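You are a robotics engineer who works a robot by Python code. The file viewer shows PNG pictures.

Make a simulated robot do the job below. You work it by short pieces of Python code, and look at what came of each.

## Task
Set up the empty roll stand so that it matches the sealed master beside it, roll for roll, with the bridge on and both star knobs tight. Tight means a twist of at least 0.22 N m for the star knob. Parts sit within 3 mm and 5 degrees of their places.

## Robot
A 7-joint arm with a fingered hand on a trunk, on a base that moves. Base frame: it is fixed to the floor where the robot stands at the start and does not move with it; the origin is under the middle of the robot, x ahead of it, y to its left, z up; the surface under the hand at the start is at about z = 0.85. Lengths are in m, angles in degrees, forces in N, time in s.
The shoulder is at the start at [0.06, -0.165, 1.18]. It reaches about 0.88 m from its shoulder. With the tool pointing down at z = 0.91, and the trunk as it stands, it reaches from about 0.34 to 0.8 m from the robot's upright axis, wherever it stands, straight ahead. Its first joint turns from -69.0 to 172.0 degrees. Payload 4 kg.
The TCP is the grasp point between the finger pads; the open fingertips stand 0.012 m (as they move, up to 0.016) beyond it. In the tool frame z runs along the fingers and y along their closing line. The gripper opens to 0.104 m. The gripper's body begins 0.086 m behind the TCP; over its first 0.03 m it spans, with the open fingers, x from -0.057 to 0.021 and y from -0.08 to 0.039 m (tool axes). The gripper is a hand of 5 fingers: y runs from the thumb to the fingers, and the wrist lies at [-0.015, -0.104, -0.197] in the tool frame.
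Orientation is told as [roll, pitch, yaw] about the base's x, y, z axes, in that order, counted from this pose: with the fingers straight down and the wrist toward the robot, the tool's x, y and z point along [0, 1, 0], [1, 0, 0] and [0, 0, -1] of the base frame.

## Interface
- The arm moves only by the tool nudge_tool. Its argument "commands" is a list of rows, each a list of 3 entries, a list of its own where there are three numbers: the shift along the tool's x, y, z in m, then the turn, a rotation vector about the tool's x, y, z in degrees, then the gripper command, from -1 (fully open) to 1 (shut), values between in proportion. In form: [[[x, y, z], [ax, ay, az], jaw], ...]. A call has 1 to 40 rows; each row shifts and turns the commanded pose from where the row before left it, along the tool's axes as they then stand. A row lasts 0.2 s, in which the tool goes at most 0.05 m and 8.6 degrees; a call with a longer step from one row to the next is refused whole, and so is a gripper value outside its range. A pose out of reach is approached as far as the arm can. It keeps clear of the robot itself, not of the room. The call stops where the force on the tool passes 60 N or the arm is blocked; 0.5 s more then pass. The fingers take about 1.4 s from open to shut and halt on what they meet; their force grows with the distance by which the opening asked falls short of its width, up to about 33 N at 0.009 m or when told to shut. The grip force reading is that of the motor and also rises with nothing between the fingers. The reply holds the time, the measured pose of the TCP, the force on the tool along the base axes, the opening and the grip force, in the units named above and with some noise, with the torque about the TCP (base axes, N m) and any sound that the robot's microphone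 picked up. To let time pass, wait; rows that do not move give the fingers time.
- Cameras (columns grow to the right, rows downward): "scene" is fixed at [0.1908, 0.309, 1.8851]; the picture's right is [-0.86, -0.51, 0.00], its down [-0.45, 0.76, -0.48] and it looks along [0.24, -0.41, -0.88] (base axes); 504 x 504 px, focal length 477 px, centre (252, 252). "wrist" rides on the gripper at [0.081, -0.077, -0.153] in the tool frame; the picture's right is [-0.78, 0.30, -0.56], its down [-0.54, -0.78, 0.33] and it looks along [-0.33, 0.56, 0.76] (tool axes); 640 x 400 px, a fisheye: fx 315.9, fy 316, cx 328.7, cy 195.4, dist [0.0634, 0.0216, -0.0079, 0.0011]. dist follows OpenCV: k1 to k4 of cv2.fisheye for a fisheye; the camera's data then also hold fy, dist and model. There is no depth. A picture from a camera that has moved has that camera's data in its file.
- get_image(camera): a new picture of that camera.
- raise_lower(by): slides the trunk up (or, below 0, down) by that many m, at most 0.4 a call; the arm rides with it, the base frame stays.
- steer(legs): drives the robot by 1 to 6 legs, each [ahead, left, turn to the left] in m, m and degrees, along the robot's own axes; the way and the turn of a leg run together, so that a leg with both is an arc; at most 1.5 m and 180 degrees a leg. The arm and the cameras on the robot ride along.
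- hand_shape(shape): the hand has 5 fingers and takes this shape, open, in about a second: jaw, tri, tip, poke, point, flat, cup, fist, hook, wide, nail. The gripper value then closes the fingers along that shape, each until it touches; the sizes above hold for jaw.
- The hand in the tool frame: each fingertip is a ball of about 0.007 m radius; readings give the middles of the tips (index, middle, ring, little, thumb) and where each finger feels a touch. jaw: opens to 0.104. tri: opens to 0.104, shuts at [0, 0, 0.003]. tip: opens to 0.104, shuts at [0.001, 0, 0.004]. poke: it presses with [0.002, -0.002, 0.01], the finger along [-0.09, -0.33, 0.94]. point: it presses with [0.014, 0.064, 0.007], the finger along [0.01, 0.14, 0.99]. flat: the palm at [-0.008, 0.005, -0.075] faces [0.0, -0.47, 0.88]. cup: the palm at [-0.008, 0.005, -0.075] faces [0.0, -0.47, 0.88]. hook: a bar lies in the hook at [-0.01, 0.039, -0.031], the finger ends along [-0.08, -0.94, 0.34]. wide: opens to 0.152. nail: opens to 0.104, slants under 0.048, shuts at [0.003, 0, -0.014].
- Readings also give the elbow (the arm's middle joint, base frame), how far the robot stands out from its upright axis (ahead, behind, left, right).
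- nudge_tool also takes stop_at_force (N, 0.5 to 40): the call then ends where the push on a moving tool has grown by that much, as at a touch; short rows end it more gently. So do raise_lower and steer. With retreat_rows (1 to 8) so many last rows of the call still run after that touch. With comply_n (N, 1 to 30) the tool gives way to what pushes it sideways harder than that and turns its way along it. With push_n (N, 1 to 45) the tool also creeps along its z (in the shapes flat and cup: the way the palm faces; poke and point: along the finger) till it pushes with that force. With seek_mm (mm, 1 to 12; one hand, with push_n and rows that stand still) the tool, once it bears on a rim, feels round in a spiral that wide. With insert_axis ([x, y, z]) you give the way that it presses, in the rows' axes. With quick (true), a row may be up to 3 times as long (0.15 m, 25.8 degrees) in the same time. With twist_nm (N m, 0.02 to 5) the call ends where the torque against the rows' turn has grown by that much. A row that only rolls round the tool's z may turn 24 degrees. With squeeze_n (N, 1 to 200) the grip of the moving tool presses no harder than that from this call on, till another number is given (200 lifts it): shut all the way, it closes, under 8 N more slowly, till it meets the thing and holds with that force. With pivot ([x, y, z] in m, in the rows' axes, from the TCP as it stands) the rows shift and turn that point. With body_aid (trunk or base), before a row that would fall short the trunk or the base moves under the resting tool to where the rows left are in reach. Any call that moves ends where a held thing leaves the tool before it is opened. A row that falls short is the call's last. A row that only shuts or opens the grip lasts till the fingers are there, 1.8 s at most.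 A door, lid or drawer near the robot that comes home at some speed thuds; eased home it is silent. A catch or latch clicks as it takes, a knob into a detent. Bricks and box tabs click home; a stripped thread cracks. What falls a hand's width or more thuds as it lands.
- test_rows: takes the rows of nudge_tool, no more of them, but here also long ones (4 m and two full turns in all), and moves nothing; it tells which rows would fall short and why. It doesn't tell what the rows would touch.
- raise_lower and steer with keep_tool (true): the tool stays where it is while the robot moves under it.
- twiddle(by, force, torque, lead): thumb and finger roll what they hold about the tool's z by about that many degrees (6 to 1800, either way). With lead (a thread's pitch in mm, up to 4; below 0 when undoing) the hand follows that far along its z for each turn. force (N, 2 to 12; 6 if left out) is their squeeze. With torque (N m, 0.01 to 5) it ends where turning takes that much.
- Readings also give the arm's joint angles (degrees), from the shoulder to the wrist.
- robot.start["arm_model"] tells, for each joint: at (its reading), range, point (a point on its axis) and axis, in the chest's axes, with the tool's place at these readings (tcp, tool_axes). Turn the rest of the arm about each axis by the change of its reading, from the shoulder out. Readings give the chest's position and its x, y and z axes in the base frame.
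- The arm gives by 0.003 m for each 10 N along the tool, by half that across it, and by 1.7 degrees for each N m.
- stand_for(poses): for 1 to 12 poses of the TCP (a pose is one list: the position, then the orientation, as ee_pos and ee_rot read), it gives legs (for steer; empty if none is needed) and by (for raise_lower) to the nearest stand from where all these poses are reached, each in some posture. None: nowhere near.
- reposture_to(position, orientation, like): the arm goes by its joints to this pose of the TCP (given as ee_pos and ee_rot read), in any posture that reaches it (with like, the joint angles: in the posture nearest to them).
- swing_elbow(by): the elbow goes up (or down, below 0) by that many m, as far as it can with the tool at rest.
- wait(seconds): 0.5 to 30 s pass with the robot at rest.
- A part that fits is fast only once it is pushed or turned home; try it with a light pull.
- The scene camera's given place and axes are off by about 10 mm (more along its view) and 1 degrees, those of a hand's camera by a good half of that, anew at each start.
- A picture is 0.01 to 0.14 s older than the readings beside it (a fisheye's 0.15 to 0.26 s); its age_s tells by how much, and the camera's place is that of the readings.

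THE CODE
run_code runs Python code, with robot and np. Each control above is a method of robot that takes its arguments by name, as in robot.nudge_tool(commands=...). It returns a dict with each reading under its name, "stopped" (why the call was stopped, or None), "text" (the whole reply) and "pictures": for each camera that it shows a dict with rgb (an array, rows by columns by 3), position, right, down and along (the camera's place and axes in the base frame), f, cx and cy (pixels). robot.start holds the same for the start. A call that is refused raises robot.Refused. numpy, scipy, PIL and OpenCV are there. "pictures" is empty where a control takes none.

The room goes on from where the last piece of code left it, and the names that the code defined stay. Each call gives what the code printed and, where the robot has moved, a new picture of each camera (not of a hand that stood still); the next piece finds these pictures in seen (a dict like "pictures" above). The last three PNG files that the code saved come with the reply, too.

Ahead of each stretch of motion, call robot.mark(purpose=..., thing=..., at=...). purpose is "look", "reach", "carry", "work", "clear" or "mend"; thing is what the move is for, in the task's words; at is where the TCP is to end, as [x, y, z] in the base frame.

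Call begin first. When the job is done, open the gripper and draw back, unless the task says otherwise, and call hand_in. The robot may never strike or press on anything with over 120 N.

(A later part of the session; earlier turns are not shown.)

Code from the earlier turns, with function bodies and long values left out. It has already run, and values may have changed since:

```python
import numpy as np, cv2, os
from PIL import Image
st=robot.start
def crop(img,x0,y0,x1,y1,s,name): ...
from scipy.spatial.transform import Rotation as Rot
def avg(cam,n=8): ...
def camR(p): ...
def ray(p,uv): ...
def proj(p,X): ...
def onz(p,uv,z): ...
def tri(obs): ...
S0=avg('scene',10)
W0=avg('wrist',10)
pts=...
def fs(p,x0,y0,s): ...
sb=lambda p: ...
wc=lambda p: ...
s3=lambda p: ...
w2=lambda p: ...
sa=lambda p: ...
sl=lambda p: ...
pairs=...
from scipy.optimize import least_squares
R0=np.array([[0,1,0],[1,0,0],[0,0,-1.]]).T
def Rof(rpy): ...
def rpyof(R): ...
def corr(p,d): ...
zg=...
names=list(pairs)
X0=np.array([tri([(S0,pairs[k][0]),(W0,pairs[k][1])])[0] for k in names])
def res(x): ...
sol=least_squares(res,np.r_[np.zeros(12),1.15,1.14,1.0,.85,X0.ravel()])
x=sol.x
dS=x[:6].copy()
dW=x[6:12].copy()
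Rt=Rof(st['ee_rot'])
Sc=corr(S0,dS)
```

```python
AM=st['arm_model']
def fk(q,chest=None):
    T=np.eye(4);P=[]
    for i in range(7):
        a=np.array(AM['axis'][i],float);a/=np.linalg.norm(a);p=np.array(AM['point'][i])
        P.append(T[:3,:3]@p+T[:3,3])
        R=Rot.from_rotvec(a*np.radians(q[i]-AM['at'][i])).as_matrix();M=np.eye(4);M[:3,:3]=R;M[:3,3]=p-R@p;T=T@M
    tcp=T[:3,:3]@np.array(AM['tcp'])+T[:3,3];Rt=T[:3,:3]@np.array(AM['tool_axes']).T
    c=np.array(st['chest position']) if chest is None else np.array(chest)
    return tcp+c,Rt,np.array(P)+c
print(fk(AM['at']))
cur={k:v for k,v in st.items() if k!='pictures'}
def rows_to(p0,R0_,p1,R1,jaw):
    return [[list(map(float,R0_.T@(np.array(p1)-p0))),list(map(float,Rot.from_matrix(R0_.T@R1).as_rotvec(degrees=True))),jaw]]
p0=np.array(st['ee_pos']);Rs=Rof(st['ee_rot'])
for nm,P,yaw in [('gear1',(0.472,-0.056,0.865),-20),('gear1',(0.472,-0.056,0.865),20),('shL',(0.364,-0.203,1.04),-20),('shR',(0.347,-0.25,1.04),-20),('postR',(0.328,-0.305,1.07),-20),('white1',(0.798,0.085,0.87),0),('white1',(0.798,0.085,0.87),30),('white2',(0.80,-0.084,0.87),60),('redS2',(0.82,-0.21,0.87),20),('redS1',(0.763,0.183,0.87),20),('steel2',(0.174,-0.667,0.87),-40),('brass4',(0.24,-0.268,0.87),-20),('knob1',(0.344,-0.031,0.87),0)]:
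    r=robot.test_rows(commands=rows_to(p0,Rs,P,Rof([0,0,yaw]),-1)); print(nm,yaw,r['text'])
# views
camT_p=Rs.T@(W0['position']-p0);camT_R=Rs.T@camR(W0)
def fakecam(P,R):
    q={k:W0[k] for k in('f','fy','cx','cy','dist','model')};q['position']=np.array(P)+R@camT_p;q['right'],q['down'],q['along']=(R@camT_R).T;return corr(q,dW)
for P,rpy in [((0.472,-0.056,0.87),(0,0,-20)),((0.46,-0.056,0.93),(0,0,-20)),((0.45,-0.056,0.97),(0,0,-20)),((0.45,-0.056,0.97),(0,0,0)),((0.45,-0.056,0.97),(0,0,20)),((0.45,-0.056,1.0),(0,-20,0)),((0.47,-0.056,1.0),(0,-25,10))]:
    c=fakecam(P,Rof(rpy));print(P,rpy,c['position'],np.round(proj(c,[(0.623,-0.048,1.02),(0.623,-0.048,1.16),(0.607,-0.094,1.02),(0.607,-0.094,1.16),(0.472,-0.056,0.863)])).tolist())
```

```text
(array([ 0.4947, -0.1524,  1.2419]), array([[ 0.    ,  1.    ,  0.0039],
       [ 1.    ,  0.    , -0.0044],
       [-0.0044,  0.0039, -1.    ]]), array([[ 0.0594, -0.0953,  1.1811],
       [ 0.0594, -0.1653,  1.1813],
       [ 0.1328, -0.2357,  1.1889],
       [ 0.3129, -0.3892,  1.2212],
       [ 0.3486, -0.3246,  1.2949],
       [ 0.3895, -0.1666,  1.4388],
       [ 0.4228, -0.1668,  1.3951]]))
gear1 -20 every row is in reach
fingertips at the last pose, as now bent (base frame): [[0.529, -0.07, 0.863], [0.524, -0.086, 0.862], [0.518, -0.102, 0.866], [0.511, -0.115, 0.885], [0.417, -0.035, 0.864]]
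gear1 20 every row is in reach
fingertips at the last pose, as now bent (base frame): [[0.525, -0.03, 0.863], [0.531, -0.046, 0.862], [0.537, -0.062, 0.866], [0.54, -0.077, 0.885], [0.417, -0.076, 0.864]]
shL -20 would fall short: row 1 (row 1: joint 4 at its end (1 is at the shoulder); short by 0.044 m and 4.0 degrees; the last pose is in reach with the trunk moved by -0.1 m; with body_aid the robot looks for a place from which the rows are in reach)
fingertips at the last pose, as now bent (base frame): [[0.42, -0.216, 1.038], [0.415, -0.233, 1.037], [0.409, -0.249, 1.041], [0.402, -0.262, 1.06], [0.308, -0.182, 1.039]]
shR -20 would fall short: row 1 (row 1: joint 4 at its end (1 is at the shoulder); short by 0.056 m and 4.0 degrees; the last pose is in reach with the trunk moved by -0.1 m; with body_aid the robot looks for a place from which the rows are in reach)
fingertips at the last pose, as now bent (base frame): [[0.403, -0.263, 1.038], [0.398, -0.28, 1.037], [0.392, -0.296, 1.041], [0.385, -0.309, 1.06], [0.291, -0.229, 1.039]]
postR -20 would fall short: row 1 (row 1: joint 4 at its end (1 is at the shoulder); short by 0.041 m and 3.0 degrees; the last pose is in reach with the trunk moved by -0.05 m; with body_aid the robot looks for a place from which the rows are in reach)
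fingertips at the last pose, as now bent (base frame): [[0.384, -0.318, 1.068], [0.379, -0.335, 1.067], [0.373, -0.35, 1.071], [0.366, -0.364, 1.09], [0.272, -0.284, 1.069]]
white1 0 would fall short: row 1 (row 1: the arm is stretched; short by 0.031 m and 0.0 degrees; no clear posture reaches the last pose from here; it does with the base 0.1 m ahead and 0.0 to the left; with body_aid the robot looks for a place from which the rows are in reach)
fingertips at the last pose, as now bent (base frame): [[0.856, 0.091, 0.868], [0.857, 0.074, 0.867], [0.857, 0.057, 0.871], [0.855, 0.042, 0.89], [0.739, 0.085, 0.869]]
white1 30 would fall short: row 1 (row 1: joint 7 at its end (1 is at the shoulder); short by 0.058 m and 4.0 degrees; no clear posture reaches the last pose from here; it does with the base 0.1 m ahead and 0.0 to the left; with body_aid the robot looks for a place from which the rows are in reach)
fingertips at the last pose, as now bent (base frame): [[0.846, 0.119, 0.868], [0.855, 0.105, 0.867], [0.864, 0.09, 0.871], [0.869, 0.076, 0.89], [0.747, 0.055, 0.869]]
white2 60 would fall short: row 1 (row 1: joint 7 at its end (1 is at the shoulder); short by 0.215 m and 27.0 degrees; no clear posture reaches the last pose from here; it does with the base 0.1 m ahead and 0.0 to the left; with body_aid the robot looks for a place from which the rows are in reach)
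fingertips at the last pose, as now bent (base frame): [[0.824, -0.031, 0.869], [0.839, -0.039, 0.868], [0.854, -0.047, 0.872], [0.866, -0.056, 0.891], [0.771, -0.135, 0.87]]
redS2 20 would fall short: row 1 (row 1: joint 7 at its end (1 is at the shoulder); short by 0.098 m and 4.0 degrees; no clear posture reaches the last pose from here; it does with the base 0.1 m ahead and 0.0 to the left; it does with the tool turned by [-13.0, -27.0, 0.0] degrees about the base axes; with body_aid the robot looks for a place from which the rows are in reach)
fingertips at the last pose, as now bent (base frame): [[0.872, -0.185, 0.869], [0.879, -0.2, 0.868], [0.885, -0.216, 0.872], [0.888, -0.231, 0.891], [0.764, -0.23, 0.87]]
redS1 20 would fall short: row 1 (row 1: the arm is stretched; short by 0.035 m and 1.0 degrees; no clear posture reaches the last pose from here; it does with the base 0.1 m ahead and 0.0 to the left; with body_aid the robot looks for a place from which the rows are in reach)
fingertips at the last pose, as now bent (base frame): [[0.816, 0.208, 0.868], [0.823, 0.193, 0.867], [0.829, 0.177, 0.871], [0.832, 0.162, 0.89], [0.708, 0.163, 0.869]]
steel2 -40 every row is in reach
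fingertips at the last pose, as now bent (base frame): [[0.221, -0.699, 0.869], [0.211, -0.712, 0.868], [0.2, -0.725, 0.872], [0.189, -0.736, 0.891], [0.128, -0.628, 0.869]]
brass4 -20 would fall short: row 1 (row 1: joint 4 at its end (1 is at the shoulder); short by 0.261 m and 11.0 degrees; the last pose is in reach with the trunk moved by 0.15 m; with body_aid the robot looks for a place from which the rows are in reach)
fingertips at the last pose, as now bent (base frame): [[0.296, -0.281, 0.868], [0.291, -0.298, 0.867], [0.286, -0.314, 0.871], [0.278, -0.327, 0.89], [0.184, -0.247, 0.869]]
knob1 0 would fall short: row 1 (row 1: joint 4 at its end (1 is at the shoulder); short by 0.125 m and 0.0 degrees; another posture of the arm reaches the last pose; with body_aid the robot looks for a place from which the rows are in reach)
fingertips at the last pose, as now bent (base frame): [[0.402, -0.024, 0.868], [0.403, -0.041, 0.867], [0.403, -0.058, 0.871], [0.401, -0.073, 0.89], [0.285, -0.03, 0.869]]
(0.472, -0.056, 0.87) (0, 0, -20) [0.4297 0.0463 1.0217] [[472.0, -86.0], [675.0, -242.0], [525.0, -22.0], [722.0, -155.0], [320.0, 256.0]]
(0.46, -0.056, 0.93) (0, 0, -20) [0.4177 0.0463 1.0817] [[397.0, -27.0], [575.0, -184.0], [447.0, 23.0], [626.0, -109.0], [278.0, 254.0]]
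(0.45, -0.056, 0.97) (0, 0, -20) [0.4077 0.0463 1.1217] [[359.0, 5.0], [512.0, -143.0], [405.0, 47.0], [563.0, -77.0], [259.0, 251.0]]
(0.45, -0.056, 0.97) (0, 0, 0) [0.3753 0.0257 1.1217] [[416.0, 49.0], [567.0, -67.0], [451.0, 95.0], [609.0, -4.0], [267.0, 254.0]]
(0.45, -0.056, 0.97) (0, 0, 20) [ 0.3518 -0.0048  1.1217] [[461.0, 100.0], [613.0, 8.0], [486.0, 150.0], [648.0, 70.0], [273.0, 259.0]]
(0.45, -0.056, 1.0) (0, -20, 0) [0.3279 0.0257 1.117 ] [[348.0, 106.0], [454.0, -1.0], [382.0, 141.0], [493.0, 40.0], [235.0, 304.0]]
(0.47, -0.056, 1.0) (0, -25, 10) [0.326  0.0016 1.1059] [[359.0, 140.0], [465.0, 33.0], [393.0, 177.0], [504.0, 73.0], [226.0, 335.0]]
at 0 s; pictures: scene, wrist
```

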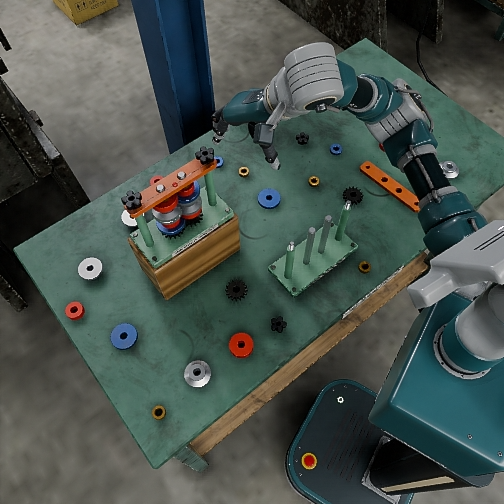

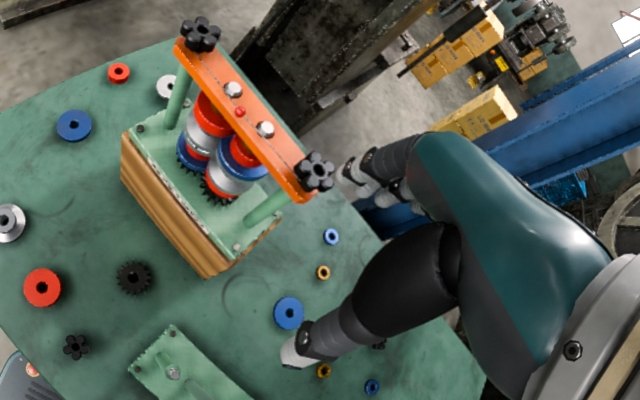

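```python
RNG=np.array(AM['range'])
AX=np.array([np.array(a)/np.linalg.norm(a) for a in AM['axis']]);PT=np.array(AM['point']);AT=np.array(AM['at'])
TA=np.array(AM['tool_axes']).T;U,_,Vt=np.linalg.svd(TA);TA=U@Vt
def rod(a,t):
    K=np.array([[0,-a[2],a[1]],[a[2],0,-a[0]],[-a[1],a[0],0]]);return np.eye(3)+np.sin(t)*K+(1-np.cos(t))*K@K
def fkc(q):
    R=np.eye(3);t=np.zeros(3);P=[];A=[]
    for i in range(7):
        P.append(R@PT[i]+t);A.append(R@AX[i]);M=rod(AX[i],np.radians(q[i]-AT[i]));t=R@(PT[i]-M@PT[i])+t;R=R@M
    return R@np.array(AM['tcp'])+t,R@TA,np.array(P),np.array(A)
def ik(p,R,q0,n=60,qpref=None):
    q=np.array(q0,float)
    for it in range(n):
        t,Rc,P,A=fkc(q);e=np.r_[p-t,.3*Rot.from_matrix(R@Rc.T).as_rotvec()]
        J=np.r_[np.cross(A,t-P).T,.3*A.T];Ji=J.T@np.linalg.inv(J@J.T+1e-4*np.eye(6));dq=Ji@e
        if qpref is not None and it<n-8: dq+=(np.eye(7)-Ji@J)@np.radians(qpref-q)*.2
        m=np.abs(dq).max(); 
        if m>.25:dq*=.25/m
        q=np.clip(q+np.degrees(dq),RNG[:,0],RNG[:,1])
    t,Rc,P,A=fkc(q)
    return q,np.linalg.norm(p-t),np.degrees(np.linalg.norm(Rot.from_matrix(R@Rc.T).as_rotvec())),P
TH=np.radians(-20)
def Rz(d): return Rot.from_euler('z',d,degrees=True).as_matrix()
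def T2B(u,v,z=0): return Rz(-20)@np.array([u,v,z])
def B2T(P): return Rz(20)@np.array(P)
print(fkc([0,0,0,2,0,0,0])[:3])
for sh in [(0.0,0.1),(0.05,0.2),(-0.05,-0.1)]:
  for nm,(u,v,z,yaw) in {'shL':(0.411,-0.067,1.04,0),'gear1':(0.463,0.109,0.865,0),'gear2':(0.488,-0.295,0.865,-20),'blueL1':(0.53,0.376,0.865,20)}.items():
    ch=np.array([sh[0]-.057,sh[1]+.162,1.28])
    q,e,a,P=ik(np.array([u,v,z])-ch,Rof([0,0,yaw]),AT,qpref=np.array([40,30,-20,90,-90,50,-110]))
    print(sh,nm,q.round(),round(e,3),round(a,1),P[3]+ch)
for nm,P,yaw in [('white2',(0.805,-0.084,0.87),-20),('white2',(0.805,-0.084,0.87),-100),('redS2',(0.82,-0.21,0.87),0),('shL',(0.364,-0.203,1.04),-20)]:
    print(nm,robot.stand_for(poses=[list(P)+[0,0,yaw]])['text'])
```

```text
(array([ 0.0427, -0.1492, -0.8815]), array([[-0.0001,  0.8206, -0.5715],
       [ 1.    , -0.0016, -0.0024],
       [-0.0029, -0.5715, -0.8206]]), array([[ 0.0571, -0.0918,  0.0003],
       [ 0.0571, -0.1618,  0.0005],
       [ 0.0573, -0.1621, -0.1015],
       [ 0.0779, -0.1628, -0.3394],
       [ 0.0617, -0.1631, -0.4425],
       [ 0.0699, -0.1637, -0.6599],
       [ 0.0719, -0.1638, -0.7148]]))
(0.0, 0.1) shL [  25.   87.  -32.  121. -119.   56. -139.] 0.0 0.0 [ 0.028  -0.2387  1.2622]
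(0.0, 0.1) gear1 [  28.   45.  -50.  108. -159.   67. -127.] 0.0 0.0 [ 0.1307 -0.1315  1.0678]
(0.0, 0.1) gear2 [  27.   65.  -37.   65. -117.   39. -164.] 0.0 0.0 [ 0.085  -0.2035  1.1518]
(0.0, 0.1) blueL1 [  51.   11.  -71.   78. -155.   63. -133.] 0.0 0.0 [0.2667 0.0548 1.0735]
(0.05, 0.2) shL [  33.  107.  -53.  116.  -99.   32. -157.] 0.0 0.0 [ 0.0135 -0.1294  1.3581]
(0.05, 0.2) gear1 [  13.   62.  -38.  114. -152.   55. -130.] 0.0 0.0 [ 0.1045 -0.0937  1.1172]
(0.05, 0.2) gear2 [  26.   66.  -31.   47.  -95.   38. -172.] 0.016 23.1 [ 0.1294 -0.1073  1.1574]
(0.05, 0.2) blueL1 [  41.   28.  -64.   98. -156.   66. -136.] 0.0 0.0 [0.2612 0.0582 1.0541]
(-0.05, -0.1) shL [  50.   47.  -50.  121. -141.   90. -124.] 0.0 0.0 [ 0.1442 -0.3388  1.1349]
(-0.05, -0.1) gear1 [  47.   17.  -70.   88. -164.   76. -114.] 0.0 0.1 [ 0.1968 -0.1829  1.0609]
(-0.05, -0.1) gear2 [  33.   53.  -43.   84. -147.   57. -131.] 0.0 0.0 [ 0.0802 -0.3627  1.1075]
(-0.05, -0.1) blueL1 [  67.  -23.  -73.    2. -142.   37. -148.] 0.209 12.0 [0.2335 0.0502 1.1658]
white2 legs: [[0.075, 0.075, 0.0], [0.0, 0.0, 15.0]]
by: -0.1
white2 legs: [[0.45, 0.6, 0.0]]
by: 0.0
redS2 legs: [[0.075, 0.075, 0.0], [0.0, 0.0, 30.0]]
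by: -0.1
shL legs: []
by: -0.1
at 0 s; pictures: scene, wrist
```

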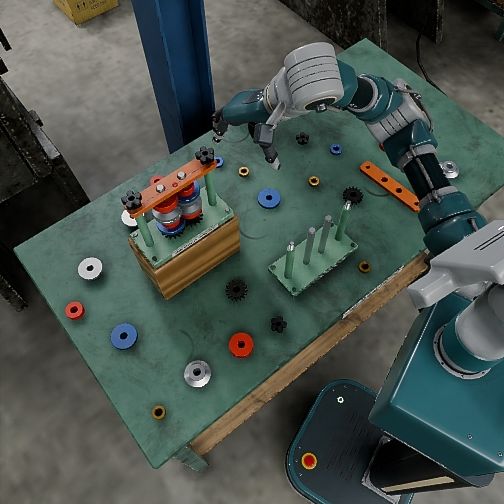

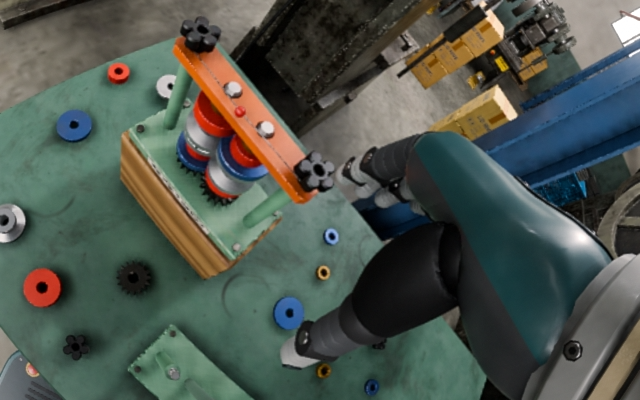

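```python
for nm,uv,z in [('chest top FL',(1175,1215),1.27),('chest FL low',(1110,1265),1.15),('base front',(1030,1140),0.25),('base FL',(940,1200),0.25),('base left',(862,1370),0.25),('table c1',(42,748),.852),('c2',(465,1405),.852),('c3',(1100,114),.852),('edge',(1280,750),.852),('pillarL',(510,462),.852),('pillarR',(640,395),.852)]:
    P=onz(Sc,s3(uv),z)[0];print(nm,P,B2T(P))
for k,P in zip(names,x[16:].reshape(-1,3)): print(k,B2T(P))
# obstacles in table coords
def dbox(P,lo,hi):
    d=np.maximum(np.maximum(np.array(lo)-P,P-np.array(hi)),0);return np.linalg.norm(d,axis=-1)
OBS={'block':((0.543,0.028,0.85),(0.655,0.258,1.025)),'mstack':((0.57,0.085,1.02),(0.634,0.20,1.17)),'mbridge':((0.58,0.04,1.02),(0.624,0.248,1.19)),
     'stand':((0.402,-0.185,0.85),(0.421,0.005,1.035)),'stacks':((0.38,-0.148,0.85),(0.442,-0.036,1.0)),'plate':((0.365,-0.2,0.85),(0.46,0.02,0.872))}
def hand_spheres(half=0.058):
    S=[]
    for xx in(0.006,-0.011,-0.028,-0.043):
        S+=[(xx,half,0.003 if xx>-.04 else -0.019,.009),(xx,max(half,.045)+.004,-0.025,.011),(xx,max(half,.045)+.002,-0.05,.012),(xx,0.03,-0.08,.016),(xx*.8,0.0,-0.10,.02),(xx*.7,-0.03,-0.115,.025)]
    S+=[(0,-half,0.002,.009),(0,-max(half,.04),-0.03,.012),(0,-0.052,-0.06,.016),(0,-0.05,-0.09,.022),(0.081,-0.077,-0.153,.028),(0.045,-0.075,-0.16,.02),(-0.015,-0.065,-0.146,.045),(-0.015,-0.104,-0.197,.05)]
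    return np.array(S)
def clear(p,R,elbow=None,sh=None,half=0.058,skip=()):
    H=hand_spheres(half);C=p+H[:,:3]@R.T;r=H[:,3];lab=['hand']*(len(H)-4)+['cam','cam','wrist','wrist']
    if elbow is not None:
        w=C[-1];ts=np.linspace(0.15,1,8);C=np.r_[C,w+(np.array(elbow)-w)*ts[:,None]];r=np.r_[r,[.055]*8];lab+=['fore']*8
        if sh is not None: C=np.r_[C,np.array(elbow)+(np.array(sh)-np.array(elbow))*ts[:,None]];r=np.r_[r,[.06]*8];lab+=['upper']*8
    Ct=C@Rz(20).T;out={}
    for k,(lo,hi) in OBS.items():
        if k in skip: continue
        d=dbox(Ct,lo,hi)-r;i=d.argmin();out[k]=(round(float(d[i]),3),lab[i])
    return min(out.items(),key=lambda kv:kv[1][0])
mask=np.zeros((400,640),np.uint8)
cv2.fillPoly(mask,[np.array([(333,170),(370,145),(440,128),(520,175),(640,255),(640,400),(490,400),(445,315),(340,360),(280,370),(280,340),(350,295),(375,240),(430,220),(375,210)])],1)
dt=cv2.distanceTransform(np.pad(1-mask,1),cv2.DIST_L2,3)[1:-1,1:-1]
MP=np.array([T2B(0.602,v,z) for v in(0.09,0.144,0.198) for z in(1.02,1.09,1.165)])
best=[]
for u in(0.42,0.44,0.46):
 for v in(0.06,0.09,0.12):
  for z in(0.98,1.0,1.02):
   for pit in(-20,-25,-30,-35):
    for rol in(-10,0,10):
     for yaw in(-20,-10,0,10):
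      P=T2B(u,v,z);R=Rof([rol,pit,yaw]);c=fakecam(P,R);uv=proj(c,MP).round().astype(int)
      if (uv<0).any() or (uv[:,0]>639).any() or (uv[:,1]>399).any(): continue
      m=dt[uv[:,1],uv[:,0]].min()
      if m<8: continue
      cl=clear(P,R)
      if cl[1][0]<0.03: continue
      best.append((abs(pit)+abs(rol)*.5+abs(yaw+20)*.3,u,v,z,rol,pit,yaw,m,cl,B2T(c['position']),B2T(P+R@np.array([-.015,-.104,-.197]))))
best.sort(key=lambda b:b[0]);print(len(best))
for b in best[:20]:print(b)
```

```text
chest top FL [0.1099 0.121  1.27  ] [0.0619 0.1513 1.27  ]
chest FL low [0.1108 0.1235 1.15  ] [0.0619 0.154  1.15  ]
base front [ 0.1419 -0.1793  0.25  ] [ 0.1946 -0.12    0.25  ]
base FL [ 0.1978 -0.0669  0.25  ] [0.2088 0.0048 0.25  ]
base left [0.1855 0.1313 0.25  ] [0.1294 0.1868 0.25  ]
table c1 [1.007  0.1381 0.852 ] [0.899  0.4742 0.852 ]
c2 [0.4043 0.3539 0.852 ] [0.2589 0.4708 0.852 ]
c3 [ 0.5923 -1.0372  0.852 ] [ 0.9113 -0.7721  0.852 ]
edge [ 0.1288 -0.3961  0.852 ] [ 0.2565 -0.3281  0.852 ]
pillarL [ 0.8544 -0.3107  0.852 ] [0.9091 0.0002 0.852 ]
pillarR [ 0.7966 -0.4419  0.852 ] [ 0.8997 -0.1429  0.852 ]
knobL [0.6021 0.2265 1.1857]
knobR [0.6038 0.0613 1.1854]
shL [0.6021 0.168  1.1677]
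shR [0.6025 0.1196 1.1676]
scrFL [0.5645 0.2376 1.0215]
scrFR [0.566  0.0471 1.0215]
scrBL [0.6384 0.2387 1.0215]
blkFL_bot [0.5477 0.252  0.8536]
blkFR_bot [0.5506 0.0307 0.8494]
gear1 [0.4632 0.1088 0.8641]
redL1 [0.3494 0.182  0.8656]
blueL1 [0.5319 0.3764 0.8609]
redS1 [0.6545 0.4333 0.8654]
white1 [0.7209 0.3524 0.8734]
knob1 [0.3341 0.0884 0.8719]
steel1 [0.3593 0.295  0.87  ]
blueL2 [ 0.6184 -0.1176  0.8624]
brass2 [ 0.7272 -0.119   0.8641]
blueS2 [ 0.6285 -0.367   0.8619]
brass3 [ 0.5846 -0.245   0.8637]
e_scrBL [0.4512 0.0068 0.8689]
e_scrFL [0.3762 0.0043 0.8679]
e_postLtop [ 0.4124 -0.0027  1.0295]
0
at 0 s; pictures: none, as the robot has not moved
```

```python
best=[]
for u in(0.38,0.40,0.42,0.44):
 for v in(0.10,0.14,0.18):
  for z in(1.0,1.03,1.06):
   for pit in(-20,-25,-30,-35,-40):
    for rol in(-20,-10,0,10):
     for yaw in(-30,-20,-10,0,10):
      P=T2B(u,v,z);R=Rof([rol,pit,yaw]);c=fakecam(P,R);uv=proj(c,MP).round().astype(int)
      if (uv<0).any() or (uv[:,0]>639).any() or (uv[:,1]>399).any(): continue
      m=dt[uv[:,1],uv[:,0]].min()
      if m<8: continue
      cl=clear(P,R)
      if cl[1][0]<0.03: continue
      best.append((abs(pit)+abs(rol)*.5+abs(yaw+20)*.3+(0.46-u)*100,u,v,z,rol,pit,yaw,m,cl,B2T(c['position']),B2T(P+R@np.array([-.015,-.104,-.197]))))
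best.sort(key=lambda b:b[0]);print(len(best))
for b in best[:25]:print(b)
```

```text
167
(35.0, 0.44, 0.14, 1.06, 0, -30, -30, np.float32(9.55), ('mstack', (0.069, 'hand')), array([0.3158, 0.2449, 1.154 ]), array([0.2517, 0.158 , 1.1786]))
(36.0, 0.4, 0.14, 1.06, -10, -25, -20, np.float32(9.1708), ('block', (0.096, 'hand')), array([0.2752, 0.2468, 1.1509]), array([0.2227, 0.1594, 1.1942]))
(37.0, 0.42, 0.14, 1.06, 0, -30, -30, np.float32(8.595), ('block', (0.085, 'hand')), array([0.2958, 0.2449, 1.154 ]), array([0.2317, 0.158 , 1.1786]))
(37.0, 0.42, 0.18, 1.06, -20, -20, -30, np.float32(13.37), ('block', (0.075, 'hand')), array([0.3346, 0.3257, 1.1421]), array([0.2689, 0.2607, 1.2032]))
(37.0, 0.44, 0.1, 1.06, 10, -30, -20, np.float32(13.2787), ('block', (0.066, 'hand')), array([0.2935, 0.1541, 1.1643]), array([0.2542, 0.051 , 1.1738]))
(37.0, 0.44, 0.1, 1.06, 0, -35, -20, np.float32(14.325), ('mstack', (0.072, 'hand')), array([0.2918, 0.1817, 1.1414]), array([0.2418, 0.085 , 1.1617]))
(38.0, 0.38, 0.14, 1.06, -10, -25, -20, np.float32(9.55), ('stand', (0.11, 'hand')), array([0.2552, 0.2468, 1.1509]), array([0.2027, 0.1594, 1.1942]))
(39.0, 0.4, 0.18, 1.06, -10, -25, -30, np.float32(10.5401), ('block', (0.096, 'hand')), array([0.2956, 0.3069, 1.1509]), array([0.2287, 0.2299, 1.1942]))
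(39.0, 0.42, 0.1, 1.06, 10, -30, -20, np.float32(13.693), ('block', (0.081, 'hand')), array([0.2735, 0.1541, 1.1643]), array([0.2342, 0.051 , 1.1738]))
(39.0, 0.42, 0.1, 1.06, 0, -35, -20, np.float32(16.235), ('stand', (0.088, 'hand')), array([0.2718, 0.1817, 1.1414]), array([0.2218, 0.085 , 1.1617]))
(39.0, 0.42, 0.14, 1.06, -20, -25, -20, np.float32(10.505), ('block', (0.079, 'hand')), array([0.3039, 0.2687, 1.1323]), array([0.2453, 0.1933, 1.1885]))
(40.0, 0.44, 0.14, 1.06, 0, -35, -30, np.float32(10.9544), ('mstack', (0.071, 'hand')), array([0.3082, 0.2462, 1.1414]), array([0.2422, 0.1596, 1.1617]))
(41.0, 0.38, 0.1, 1.06, -10, -25, -10, np.float32(8.595), ('stand', (0.084, 'hand')), array([0.2385, 0.1835, 1.1509]), array([0.202 , 0.0883, 1.1942]))
(41.0, 0.38, 0.18, 1.06, -10, -25, -30, np.float32(10.505), ('block', (0.113, 'hand')), array([0.2756, 0.3069, 1.1509]), array([0.2087, 0.2299, 1.1942]))
(41.0, 0.4, 0.1, 1.06, 10, -30, -20, np.float32(9.2972), ('stand', (0.075, 'hand')), array([0.2535, 0.1541, 1.1643]), array([0.2142, 0.051 , 1.1738]))
(41.0, 0.4, 0.1, 1.06, 0, -35, -20, np.float32(17.19), ('stand', (0.083, 'hand')), array([0.2518, 0.1817, 1.1414]), array([0.2018, 0.085 , 1.1617]))
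(41.0, 0.4, 0.14, 1.06, -10, -30, -20, np.float32(11.9094), ('block', (0.1, 'hand')), array([0.2677, 0.2468, 1.1397]), array([0.2116, 0.1594, 1.1783]))
(42.0, 0.42, 0.1, 1.06, -10, -30, -10, np.float32(9.1708), ('stand', (0.082, 'hand')), array([0.2712, 0.1822, 1.1397]), array([0.2311, 0.0864, 1.1783]))
(42.0, 0.42, 0.14, 1.06, 10, -30, -30, np.float32(10.5401), ('block', (0.085, 'hand')), array([0.2851, 0.2188, 1.1643]), array([0.2285, 0.124 , 1.1738]))
(42.0, 0.42, 0.14, 1.06, 0, -35, -30, np.float32(20.055), ('block', (0.09, 'hand')), array([0.2882, 0.2462, 1.1414]), array([0.2222, 0.1596, 1.1617]))
(42.0, 0.42, 0.18, 1.06, -20, -25, -30, np.float32(13.9458), ('block', (0.079, 'hand')), array([0.328 , 0.3269, 1.1323]), array([0.2572, 0.2628, 1.1885]))
(42.0, 0.44, 0.1, 1.06, 10, -35, -20, np.float32(8.2158), ('mstack', (0.07, 'hand')), array([0.285 , 0.1541, 1.1511]), array([0.245 , 0.051 , 1.1571]))
(42.0, 0.44, 0.1, 1.06, 0, -40, -20, np.float32(16.0173), ('mstack', (0.075, 'hand')), array([0.2853, 0.1817, 1.1282]), array([0.2337, 0.085 , 1.1441]))
(43.0, 0.38, 0.1, 1.06, 0, -35, -20, np.float32(19.1), ('stand', (0.079, 'hand')), array([0.2318, 0.1817, 1.1414]), array([0.1818, 0.085 , 1.1617]))
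(43.0, 0.38, 0.14, 1.06, -10, -30, -20, np.float32(19.170202), ('stand', (0.112, 'hand')), array([0.2477, 0.2468, 1.1397]), array([0.1916, 0.1594, 1.1783]))
at 0 s; pictures: none, as the robot has not moved
```

```python
ch=np.array([0.002,0.268,1.33])
PL=T2B(0.46,0.11,1.05);RL=Rof([0,-35,-20]);print(PL,clear(PL,RL))
q0=np.array(AT)
for qp in ([20,60,-30,120,40,-60,40],[30,80,-50,120,60,-60,30],[50,70,-60,120,60,-60,30],[10,40,-20,120,30,-60,60],[40,70,-50,120,-120,60,-140]):
    q,e,a,P=ik(PL-ch,RL,qp,qpref=np.array(qp));print(q.round(),round(e,4),round(a,1),'elbow',B2T(P[3]+ch))
    pa=fkc(q0)[0]+ch;dev=[];cl=[]
    for s in np.linspace(0,1,21):
        t,R,P,_=fkc(q0+(q-q0)*s);t=t+ch;d=PL-pa;k=np.clip((t-pa)@d/(d@d),0,1);dev.append(np.linalg.norm(t-pa-k*d));cl.append(clear(t,R,P[3]+ch,P[1]+ch)[1][0])
    print('  dev',max(dev),'clear',min(cl))
    print('  ',[B2T(fkc(q0+(q-q0)*s)[0]+ch).round(2).tolist() for s in(0,.25,.5,.75,1)])
```

```text
[ 0.4699 -0.054   1.05  ] ('mstack', (0.052, 'hand'))
[-20.  38.   6. 133. -12. -54.  52.] 0.0 0.0 elbow [ 0.0216 -0.1027  1.0729]
  dev 0.18618435376363549 clear 0.027
   [[0.42, 0.28, 1.39], [0.33, 0.43, 1.37], [0.38, 0.4, 1.44], [0.51, 0.26, 1.31], [0.46, 0.11, 1.05]]
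[ 13.  82. -51. 133. -20. -69. 105.] 0.0 0.0 elbow [ 0.1595 -0.1846  1.2711]
  dev 0.14818159404385225 clear 0.024
   [[0.42, 0.28, 1.39], [0.39, 0.4, 1.34], [0.43, 0.4, 1.34], [0.5, 0.29, 1.21], [0.46, 0.11, 1.05]]
[ 30.  83. -68. 133. -20. -70. 108.] 0.0 0.0 elbow [ 0.1683 -0.1825  1.2827]
  dev 0.15499749548648226 clear 0.025
   [[0.42, 0.28, 1.39], [0.38, 0.41, 1.34], [0.42, 0.41, 1.33], [0.5, 0.3, 1.21], [0.46, 0.11, 1.05]]
[-21.  40.   5. 133. -13. -55.  55.] 0.0 0.0 elbow [ 0.0274 -0.1129  1.0821]
  dev 0.18200572664417577 clear 0.027
   [[0.42, 0.28, 1.39], [0.34, 0.43, 1.37], [0.38, 0.4, 1.43], [0.51, 0.26, 1.3], [0.46, 0.11, 1.05]]
[  22.   83.  -59.  139. -164.   74.  -76.] 0.123 34.0 elbow [ 0.1632 -0.1851  1.284 ]
  dev 0.12299006551084549 clear 0.023
   [[0.42, 0.28, 1.39], [0.47, 0.25, 1.26], [0.48, 0.2, 1.14], [0.43, 0.15, 1.05], [0.36, 0.11, 0.99]]
at 0 s; pictures: none, as the robot has not moved
```

```python
for chx,u in((-0.04,0.45),(-0.05,0.44)):
  ch=np.array([chx,0.268,1.33])
  PL=T2B(u,0.11,1.055);RL=Rof([0,-35,-20]);print(PL,clear(PL,RL))
  for qp in ([20,60,-30,120,0,-60,60],[30,70,-45,120,-10,-60,90],[30,80,-50,120,60,-60,30]):
    q,e,a,P=ik(PL-ch,RL,qp,qpref=np.array(qp));print(q.round(),round(e,4),round(a,1),'elbow',B2T(P[3]+ch))
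    pa=fkc(q0)[0]+ch;dev=[];cl=[]
    for s in np.linspace(0,1,21):
        t,R,P,_=fkc(q0+(q-q0)*s);t=t+ch;d=PL-pa;k=np.clip((t-pa)@d/(d@d),0,1);dev.append(np.linalg.norm(t-pa-k*d));cl.append(clear(t,R,P[3]+ch,P[1]+ch)[1][0])
    print('  dev',max(dev),'clear',min(cl),np.argmin(cl))
```

```text
[ 0.4605 -0.0505  1.055 ] ('mstack', (0.062, 'hand'))
[ -5.  65. -19. 129. -15. -63.  83.] 0.0 0.0 elbow [ 0.0892 -0.1805  1.1817]
  dev 0.15124066749669335 clear 0.037 18
[ 19.  77. -50. 129. -16. -67.  99.] 0.0 0.0 elbow [ 0.1317 -0.1879  1.2486]
  dev 0.15072300616045514 clear 0.037 18
[ 12.  75. -42. 129. -16. -66.  96.] 0.0 0.0 elbow [ 0.1242 -0.1882  1.2369]
  dev 0.14851983428399998 clear 0.037 18
[ 0.4511 -0.0471  1.055 ] ('block', (0.072, 'hand'))
[ -5.  65. -20. 129. -16. -64.  83.] 0.0 0.0 elbow [ 0.081  -0.1818  1.1785]
  dev 0.15300982608445293 clear 0.047 18
[ 19.  76. -50. 129. -16. -68.  98.] 0.0 0.0 elbow [ 0.1234 -0.1898  1.245 ]
  dev 0.1523352089027737 clear 0.047 18
[ 12.  74. -41. 129. -16. -67.  95.] 0.0 0.0 elbow [ 0.115  -0.1899  1.232 ]
  dev 0.15017446321557398 clear 0.047 18
at 0 s; pictures: none, as the robot has not moved
```

```python
LOG=[]
def keep(r,show=True):
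    global cur
    cur={k:v for k,v in r.items() if k!='pictures'};LOG.append(cur)
    if show: print('t',r.get('clock'),'stop',r['stopped'],'pos',r['ee_pos'],'rot',r['ee_rot'],'F',r['wrist_force'],'M',r['wrist_torque'],'w',r['gripper_width'],'g',r['grasp_force'],'\n   q',r['joint angles'],'elbowT',B2T(r['elbow']).round(3),'base',r['robot x, y, heading'],'chest',r['chest position'])
    return r
robot.mark(purpose='reach',thing='first gear, with a side view of the master on the way',at=[0.451,-0.047,1.055])
r=keep(robot.raise_lower(by=0.15))
r=keep(robot.steer(legs=[[-0.052,0.268,0]]))
r=keep(robot.hand_shape(shape='tri'));print(r['text'])
```

```text
t 2.4 stop None pos [0.4988, -0.1566, 1.387] rot [0.1, 0.2, 0.1] F [-1.1, 0.5, -0.2] M [-0.03, 0.01, -0.01] w 0.1034 g 0.1 
   q [95.8, 43.5, -47.5, 108.3, -106.5, 114.7, -127.3] elbowT [ 0.427 -0.257  1.367] base [0.002, 0.002, -0.1] chest [0.0034, -0.0036, 1.3279]
t 4.8 stop None pos [0.448, 0.1162, 1.3881] rot [0.0, 0.1, 0.1] F [-0.8, -1.0, -0.3] M [-0.02, 0.04, 0.02] w 0.1034 g 0.1 
   q [95.9, 43.5, -47.5, 108.3, -106.5, 114.8, -127.3] elbowT [ 0.289 -0.02   1.368] base [-0.0457, 0.2729, -0.0] chest [-0.0466, 0.2673, 1.3277]
t 5.7 stop None pos [0.4477, 0.1152, 1.389] rot [0.1, 0.1, 0.1] F [0.4, -0.3, 0.8] M [0.0, -0.02, 0.02] w 0.1022 g 0.1 
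   q [95.9, 43.5, -47.4, 108.2, -106.5, 114.8, -127.3] elbowT [ 0.289 -0.02   1.368] base [-0.0458, 0.2732, -0.0] chest [-0.0466, 0.2668, 1.3277]
clock: 5.7
ee_pos: [0.4477, 0.1152, 1.389]
ee_rot: [0.1, 0.1, 0.1]
wrist_force: [0.4, -0.3, 0.8]
wrist_torque: [0.0, -0.02, 0.02]
gripper_width: 0.1022
grasp_force: 0.1
shape: tri
fingertips: [[0.0087, 0.0577, 0.0026], [-0.009, 0.0592, 0.004], [-0.025, -0.0071, -0.0535], [-0.037, -0.0079, -0.0565], [0.0001, -0.0603, 0.0022]]
joint angles: [95.9, 43.5, -47.4, 108.2, -106.5, 114.8, -127.3]
elbow: [0.2646, -0.118, 1.3684]
trunk travel left (down, up): [-0.823, 0.087]
robot x, y, heading: [-0.0458, 0.2732, -0.0]
stands out: [0.574, 0.24, 0.24, 0.472]
chest position: [-0.0466, 0.2668, 1.3277]
chest axes: [[1.0, -0.0002, -0.0024], [0.0002, 1.0, 0.0027], [0.0024, -0.0027, 1.0]]
at 6 s; pictures: scene, wrist
```

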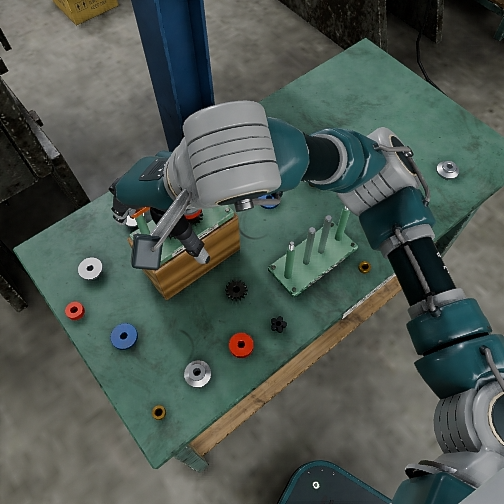

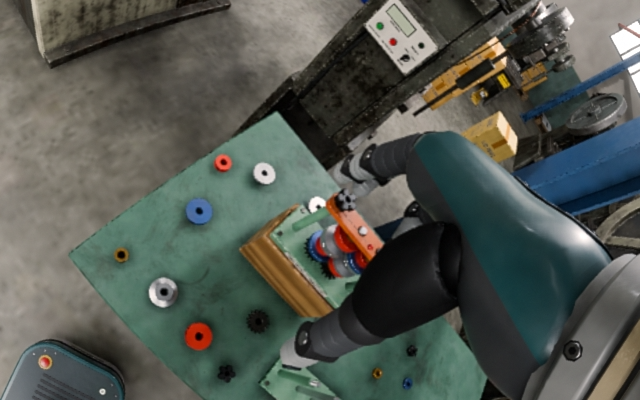

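```python
V={}
def snap(name,n=6,cam='wrist'):
    p=avg(cam,n);p['st']=dict(cur);V[name]=p;return p
W0['st']=dict(st);W0['st'].pop('pictures');V['w0']=W0
snap('w1')
r=keep(robot.reposture_to(position=[0.451,-0.047,1.055],orientation=[0,-35,-20],like=[15,75,-45,129,-16,-67,96]))
print(r['text'])
p=snap('w2',10);S1=avg('scene',10)
uv=proj(corr(p,dW),MP);print(uv.min(0),uv.max(0))
crop(p['rgb'],0,0,640,400,2,'a.png')
crop(p['rgb'],300,0,540,200,6,'b.png')
```

```text
t 11.3 stop None pos [0.4508, -0.0458, 1.0557] rot [0.0, -34.8, -19.8] F [-0.4, 0.2, 0.7] M [0.02, 0.01, -0.01] w 0.1022 g 0.0 
   q [15.7, 75.6, -46.0, 130.0, -15.7, -68.4, 96.4] elbowT [ 0.123 -0.19   1.24 ] base [-0.0458, 0.2731, -0.0] chest [-0.05, 0.2667, 1.3289]
clock: 11.3
ee_pos: [0.4508, -0.0458, 1.0557]
ee_rot: [0.0, -34.8, -19.8]
wrist_force: [-0.4, 0.2, 0.7]
wrist_torque: [0.02, 0.01, -0.01]
gripper_width: 0.1022
grasp_force: 0.0
shape: tri
fingertips: [[0.0087, 0.0577, 0.0026], [-0.009, 0.0592, 0.004], [-0.0247, -0.0075, -0.0561], [-0.0359, -0.0081, -0.0612], [0.0001, -0.0603, 0.0022]]
joint angles: [15.7, 75.6, -46.0, 130.0, -15.7, -68.4, 96.4]
elbow: [0.0509, -0.221, 1.2397]
trunk travel left (down, up): [-0.823, 0.087]
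robot x, y, heading: [-0.0458, 0.2731, -0.0]
stands out: [0.563, 0.24, 0.24, 0.569]
chest position: [-0.05, 0.2667, 1.3289]
chest axes: [[1.0, -0.0002, -0.0013], [0.0002, 1.0, 0.0035], [0.0013, -0.0035, 1.0]]
[227.5974  14.8129] [400.6496 191.1151]
at 11 s; pictures: scene, wrist, a.png, b.png
```

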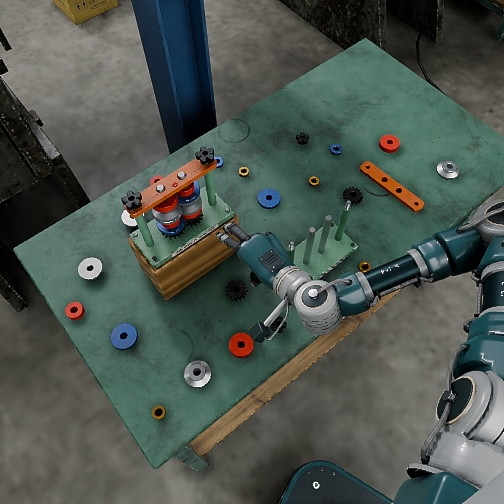

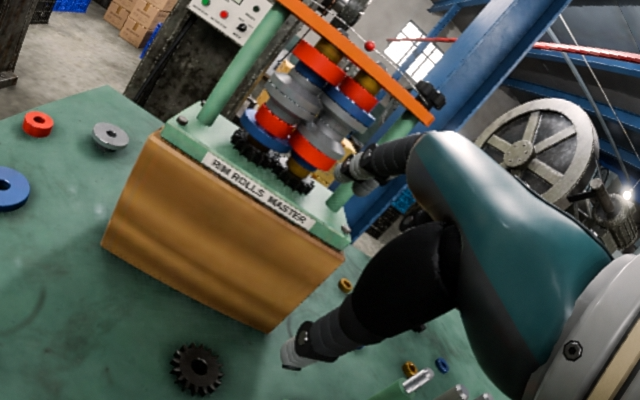

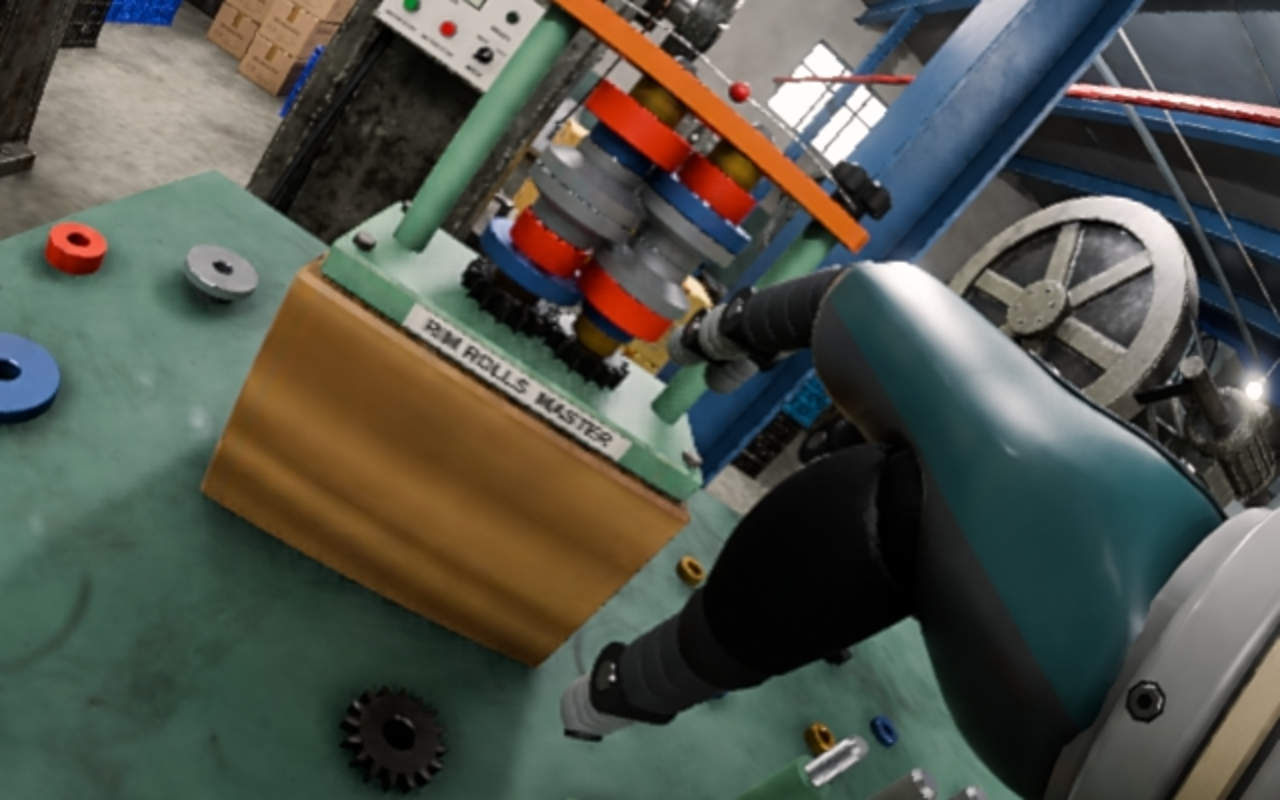

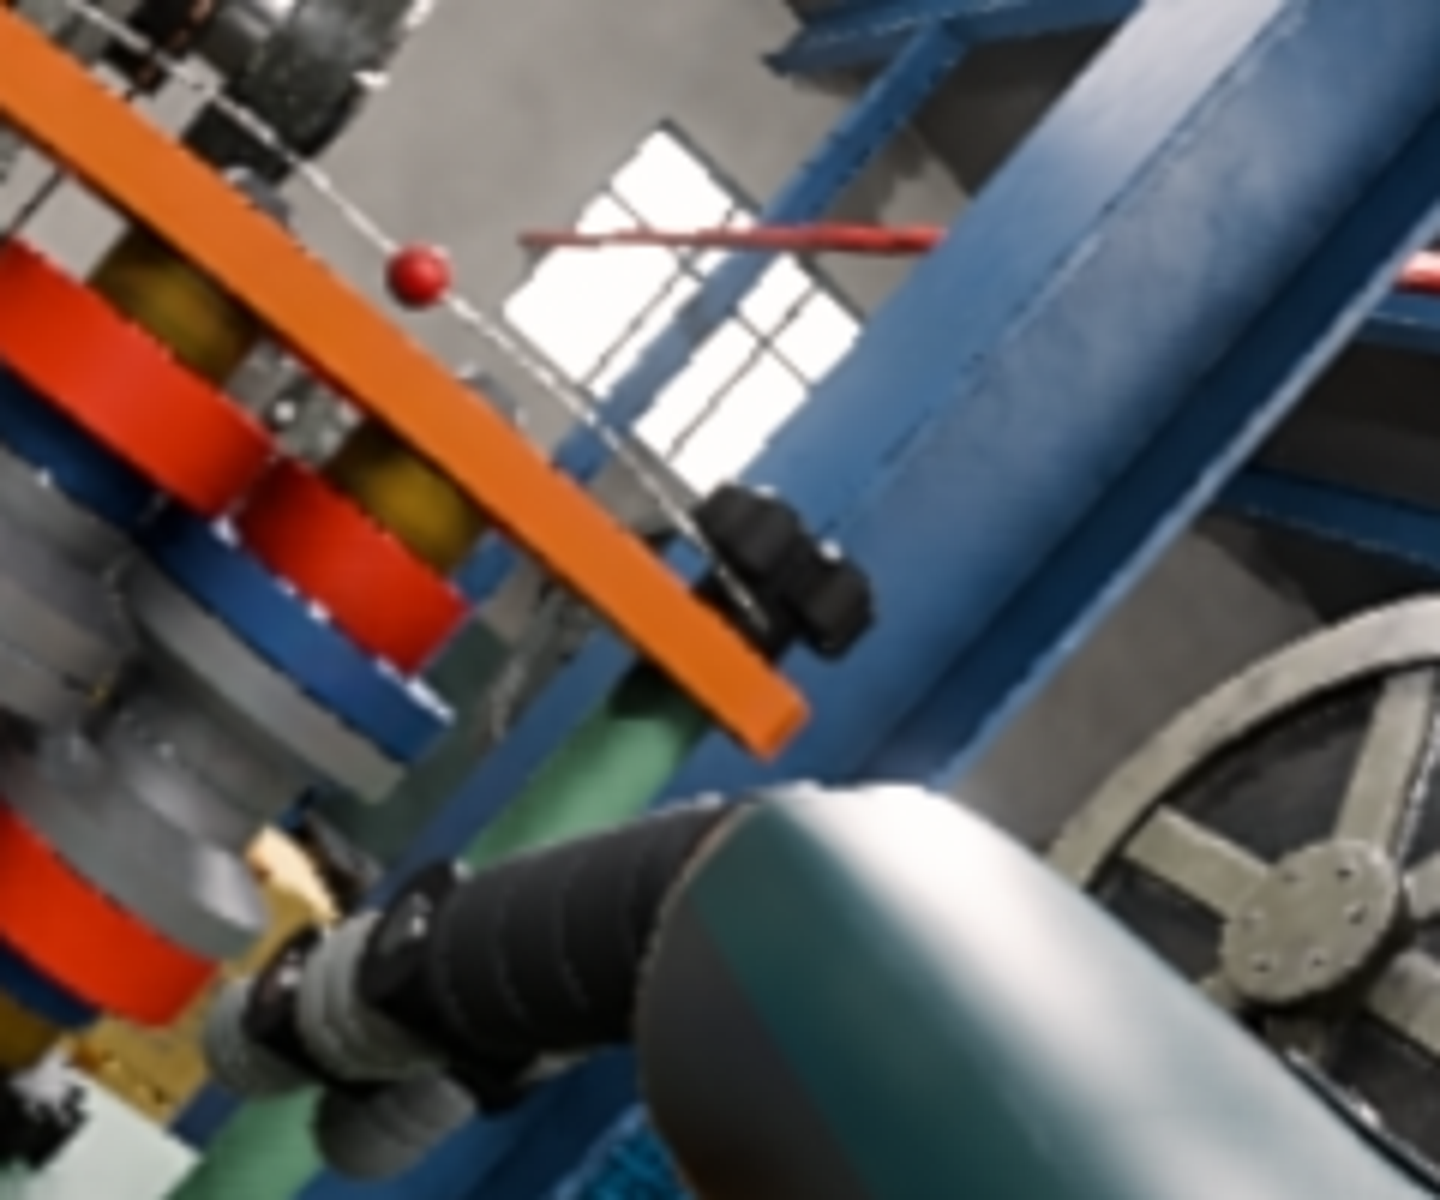

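```python
from PIL import ImageDraw
def rect(p,O,ex,ey,w,h,res,gamma=1.0,name=None,grid=None):
    # O: centre; ex: right; ey: up ; w,h in m ; res m/px
    nx,ny=int(round(w/res)),int(round(h/res));a=(np.arange(nx)-(nx-1)/2)*res;b=-(np.arange(ny)-(ny-1)/2)*res
    A,B=np.meshgrid(a,b);X=np.array(O)+A.reshape(-1,1)*np.array(ex)+B.reshape(-1,1)*np.array(ey)
    uv=proj(p,X).reshape(ny,nx,2).astype(np.float32)
    im=cv2.remap(p.get('rgbf',p['rgb']).astype(np.float32),uv[...,0],uv[...,1],cv2.INTER_CUBIC)
    im=(255*(np.clip(im,0,255)/255)**gamma).astype(np.uint8)
    I=Image.fromarray(im)
    if grid:
        d=ImageDraw.Draw(I)
        for k in range(-50,51):
            xx=(nx-1)/2+k*grid/res;yy=(ny-1)/2-k*grid/res
            d.line([xx,0,xx,10],fill=(255,255,0));d.text((xx+2,10),str(round(k*grid*1000)),fill=(255,255,0))
            d.line([0,yy,10,yy],fill=(255,255,0));d.text((12,yy-5),str(round(k*grid*1000)),fill=(255,255,0))
    if name: I.save(name)
    return I
EU=T2B(1,0);EV=T2B(0,1);EZ=np.array([0,0,1.])
rect(corr(V['w2'],dW),T2B(0.602,0.144,1.10),-EV,EZ,0.22,0.2,0.00016,0.6,'a.png',0.01)
crop(S1['rgb'],250,110,480,310,6,'b.png')
```

```text
at 11 s; pictures: a.png, b.png
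```

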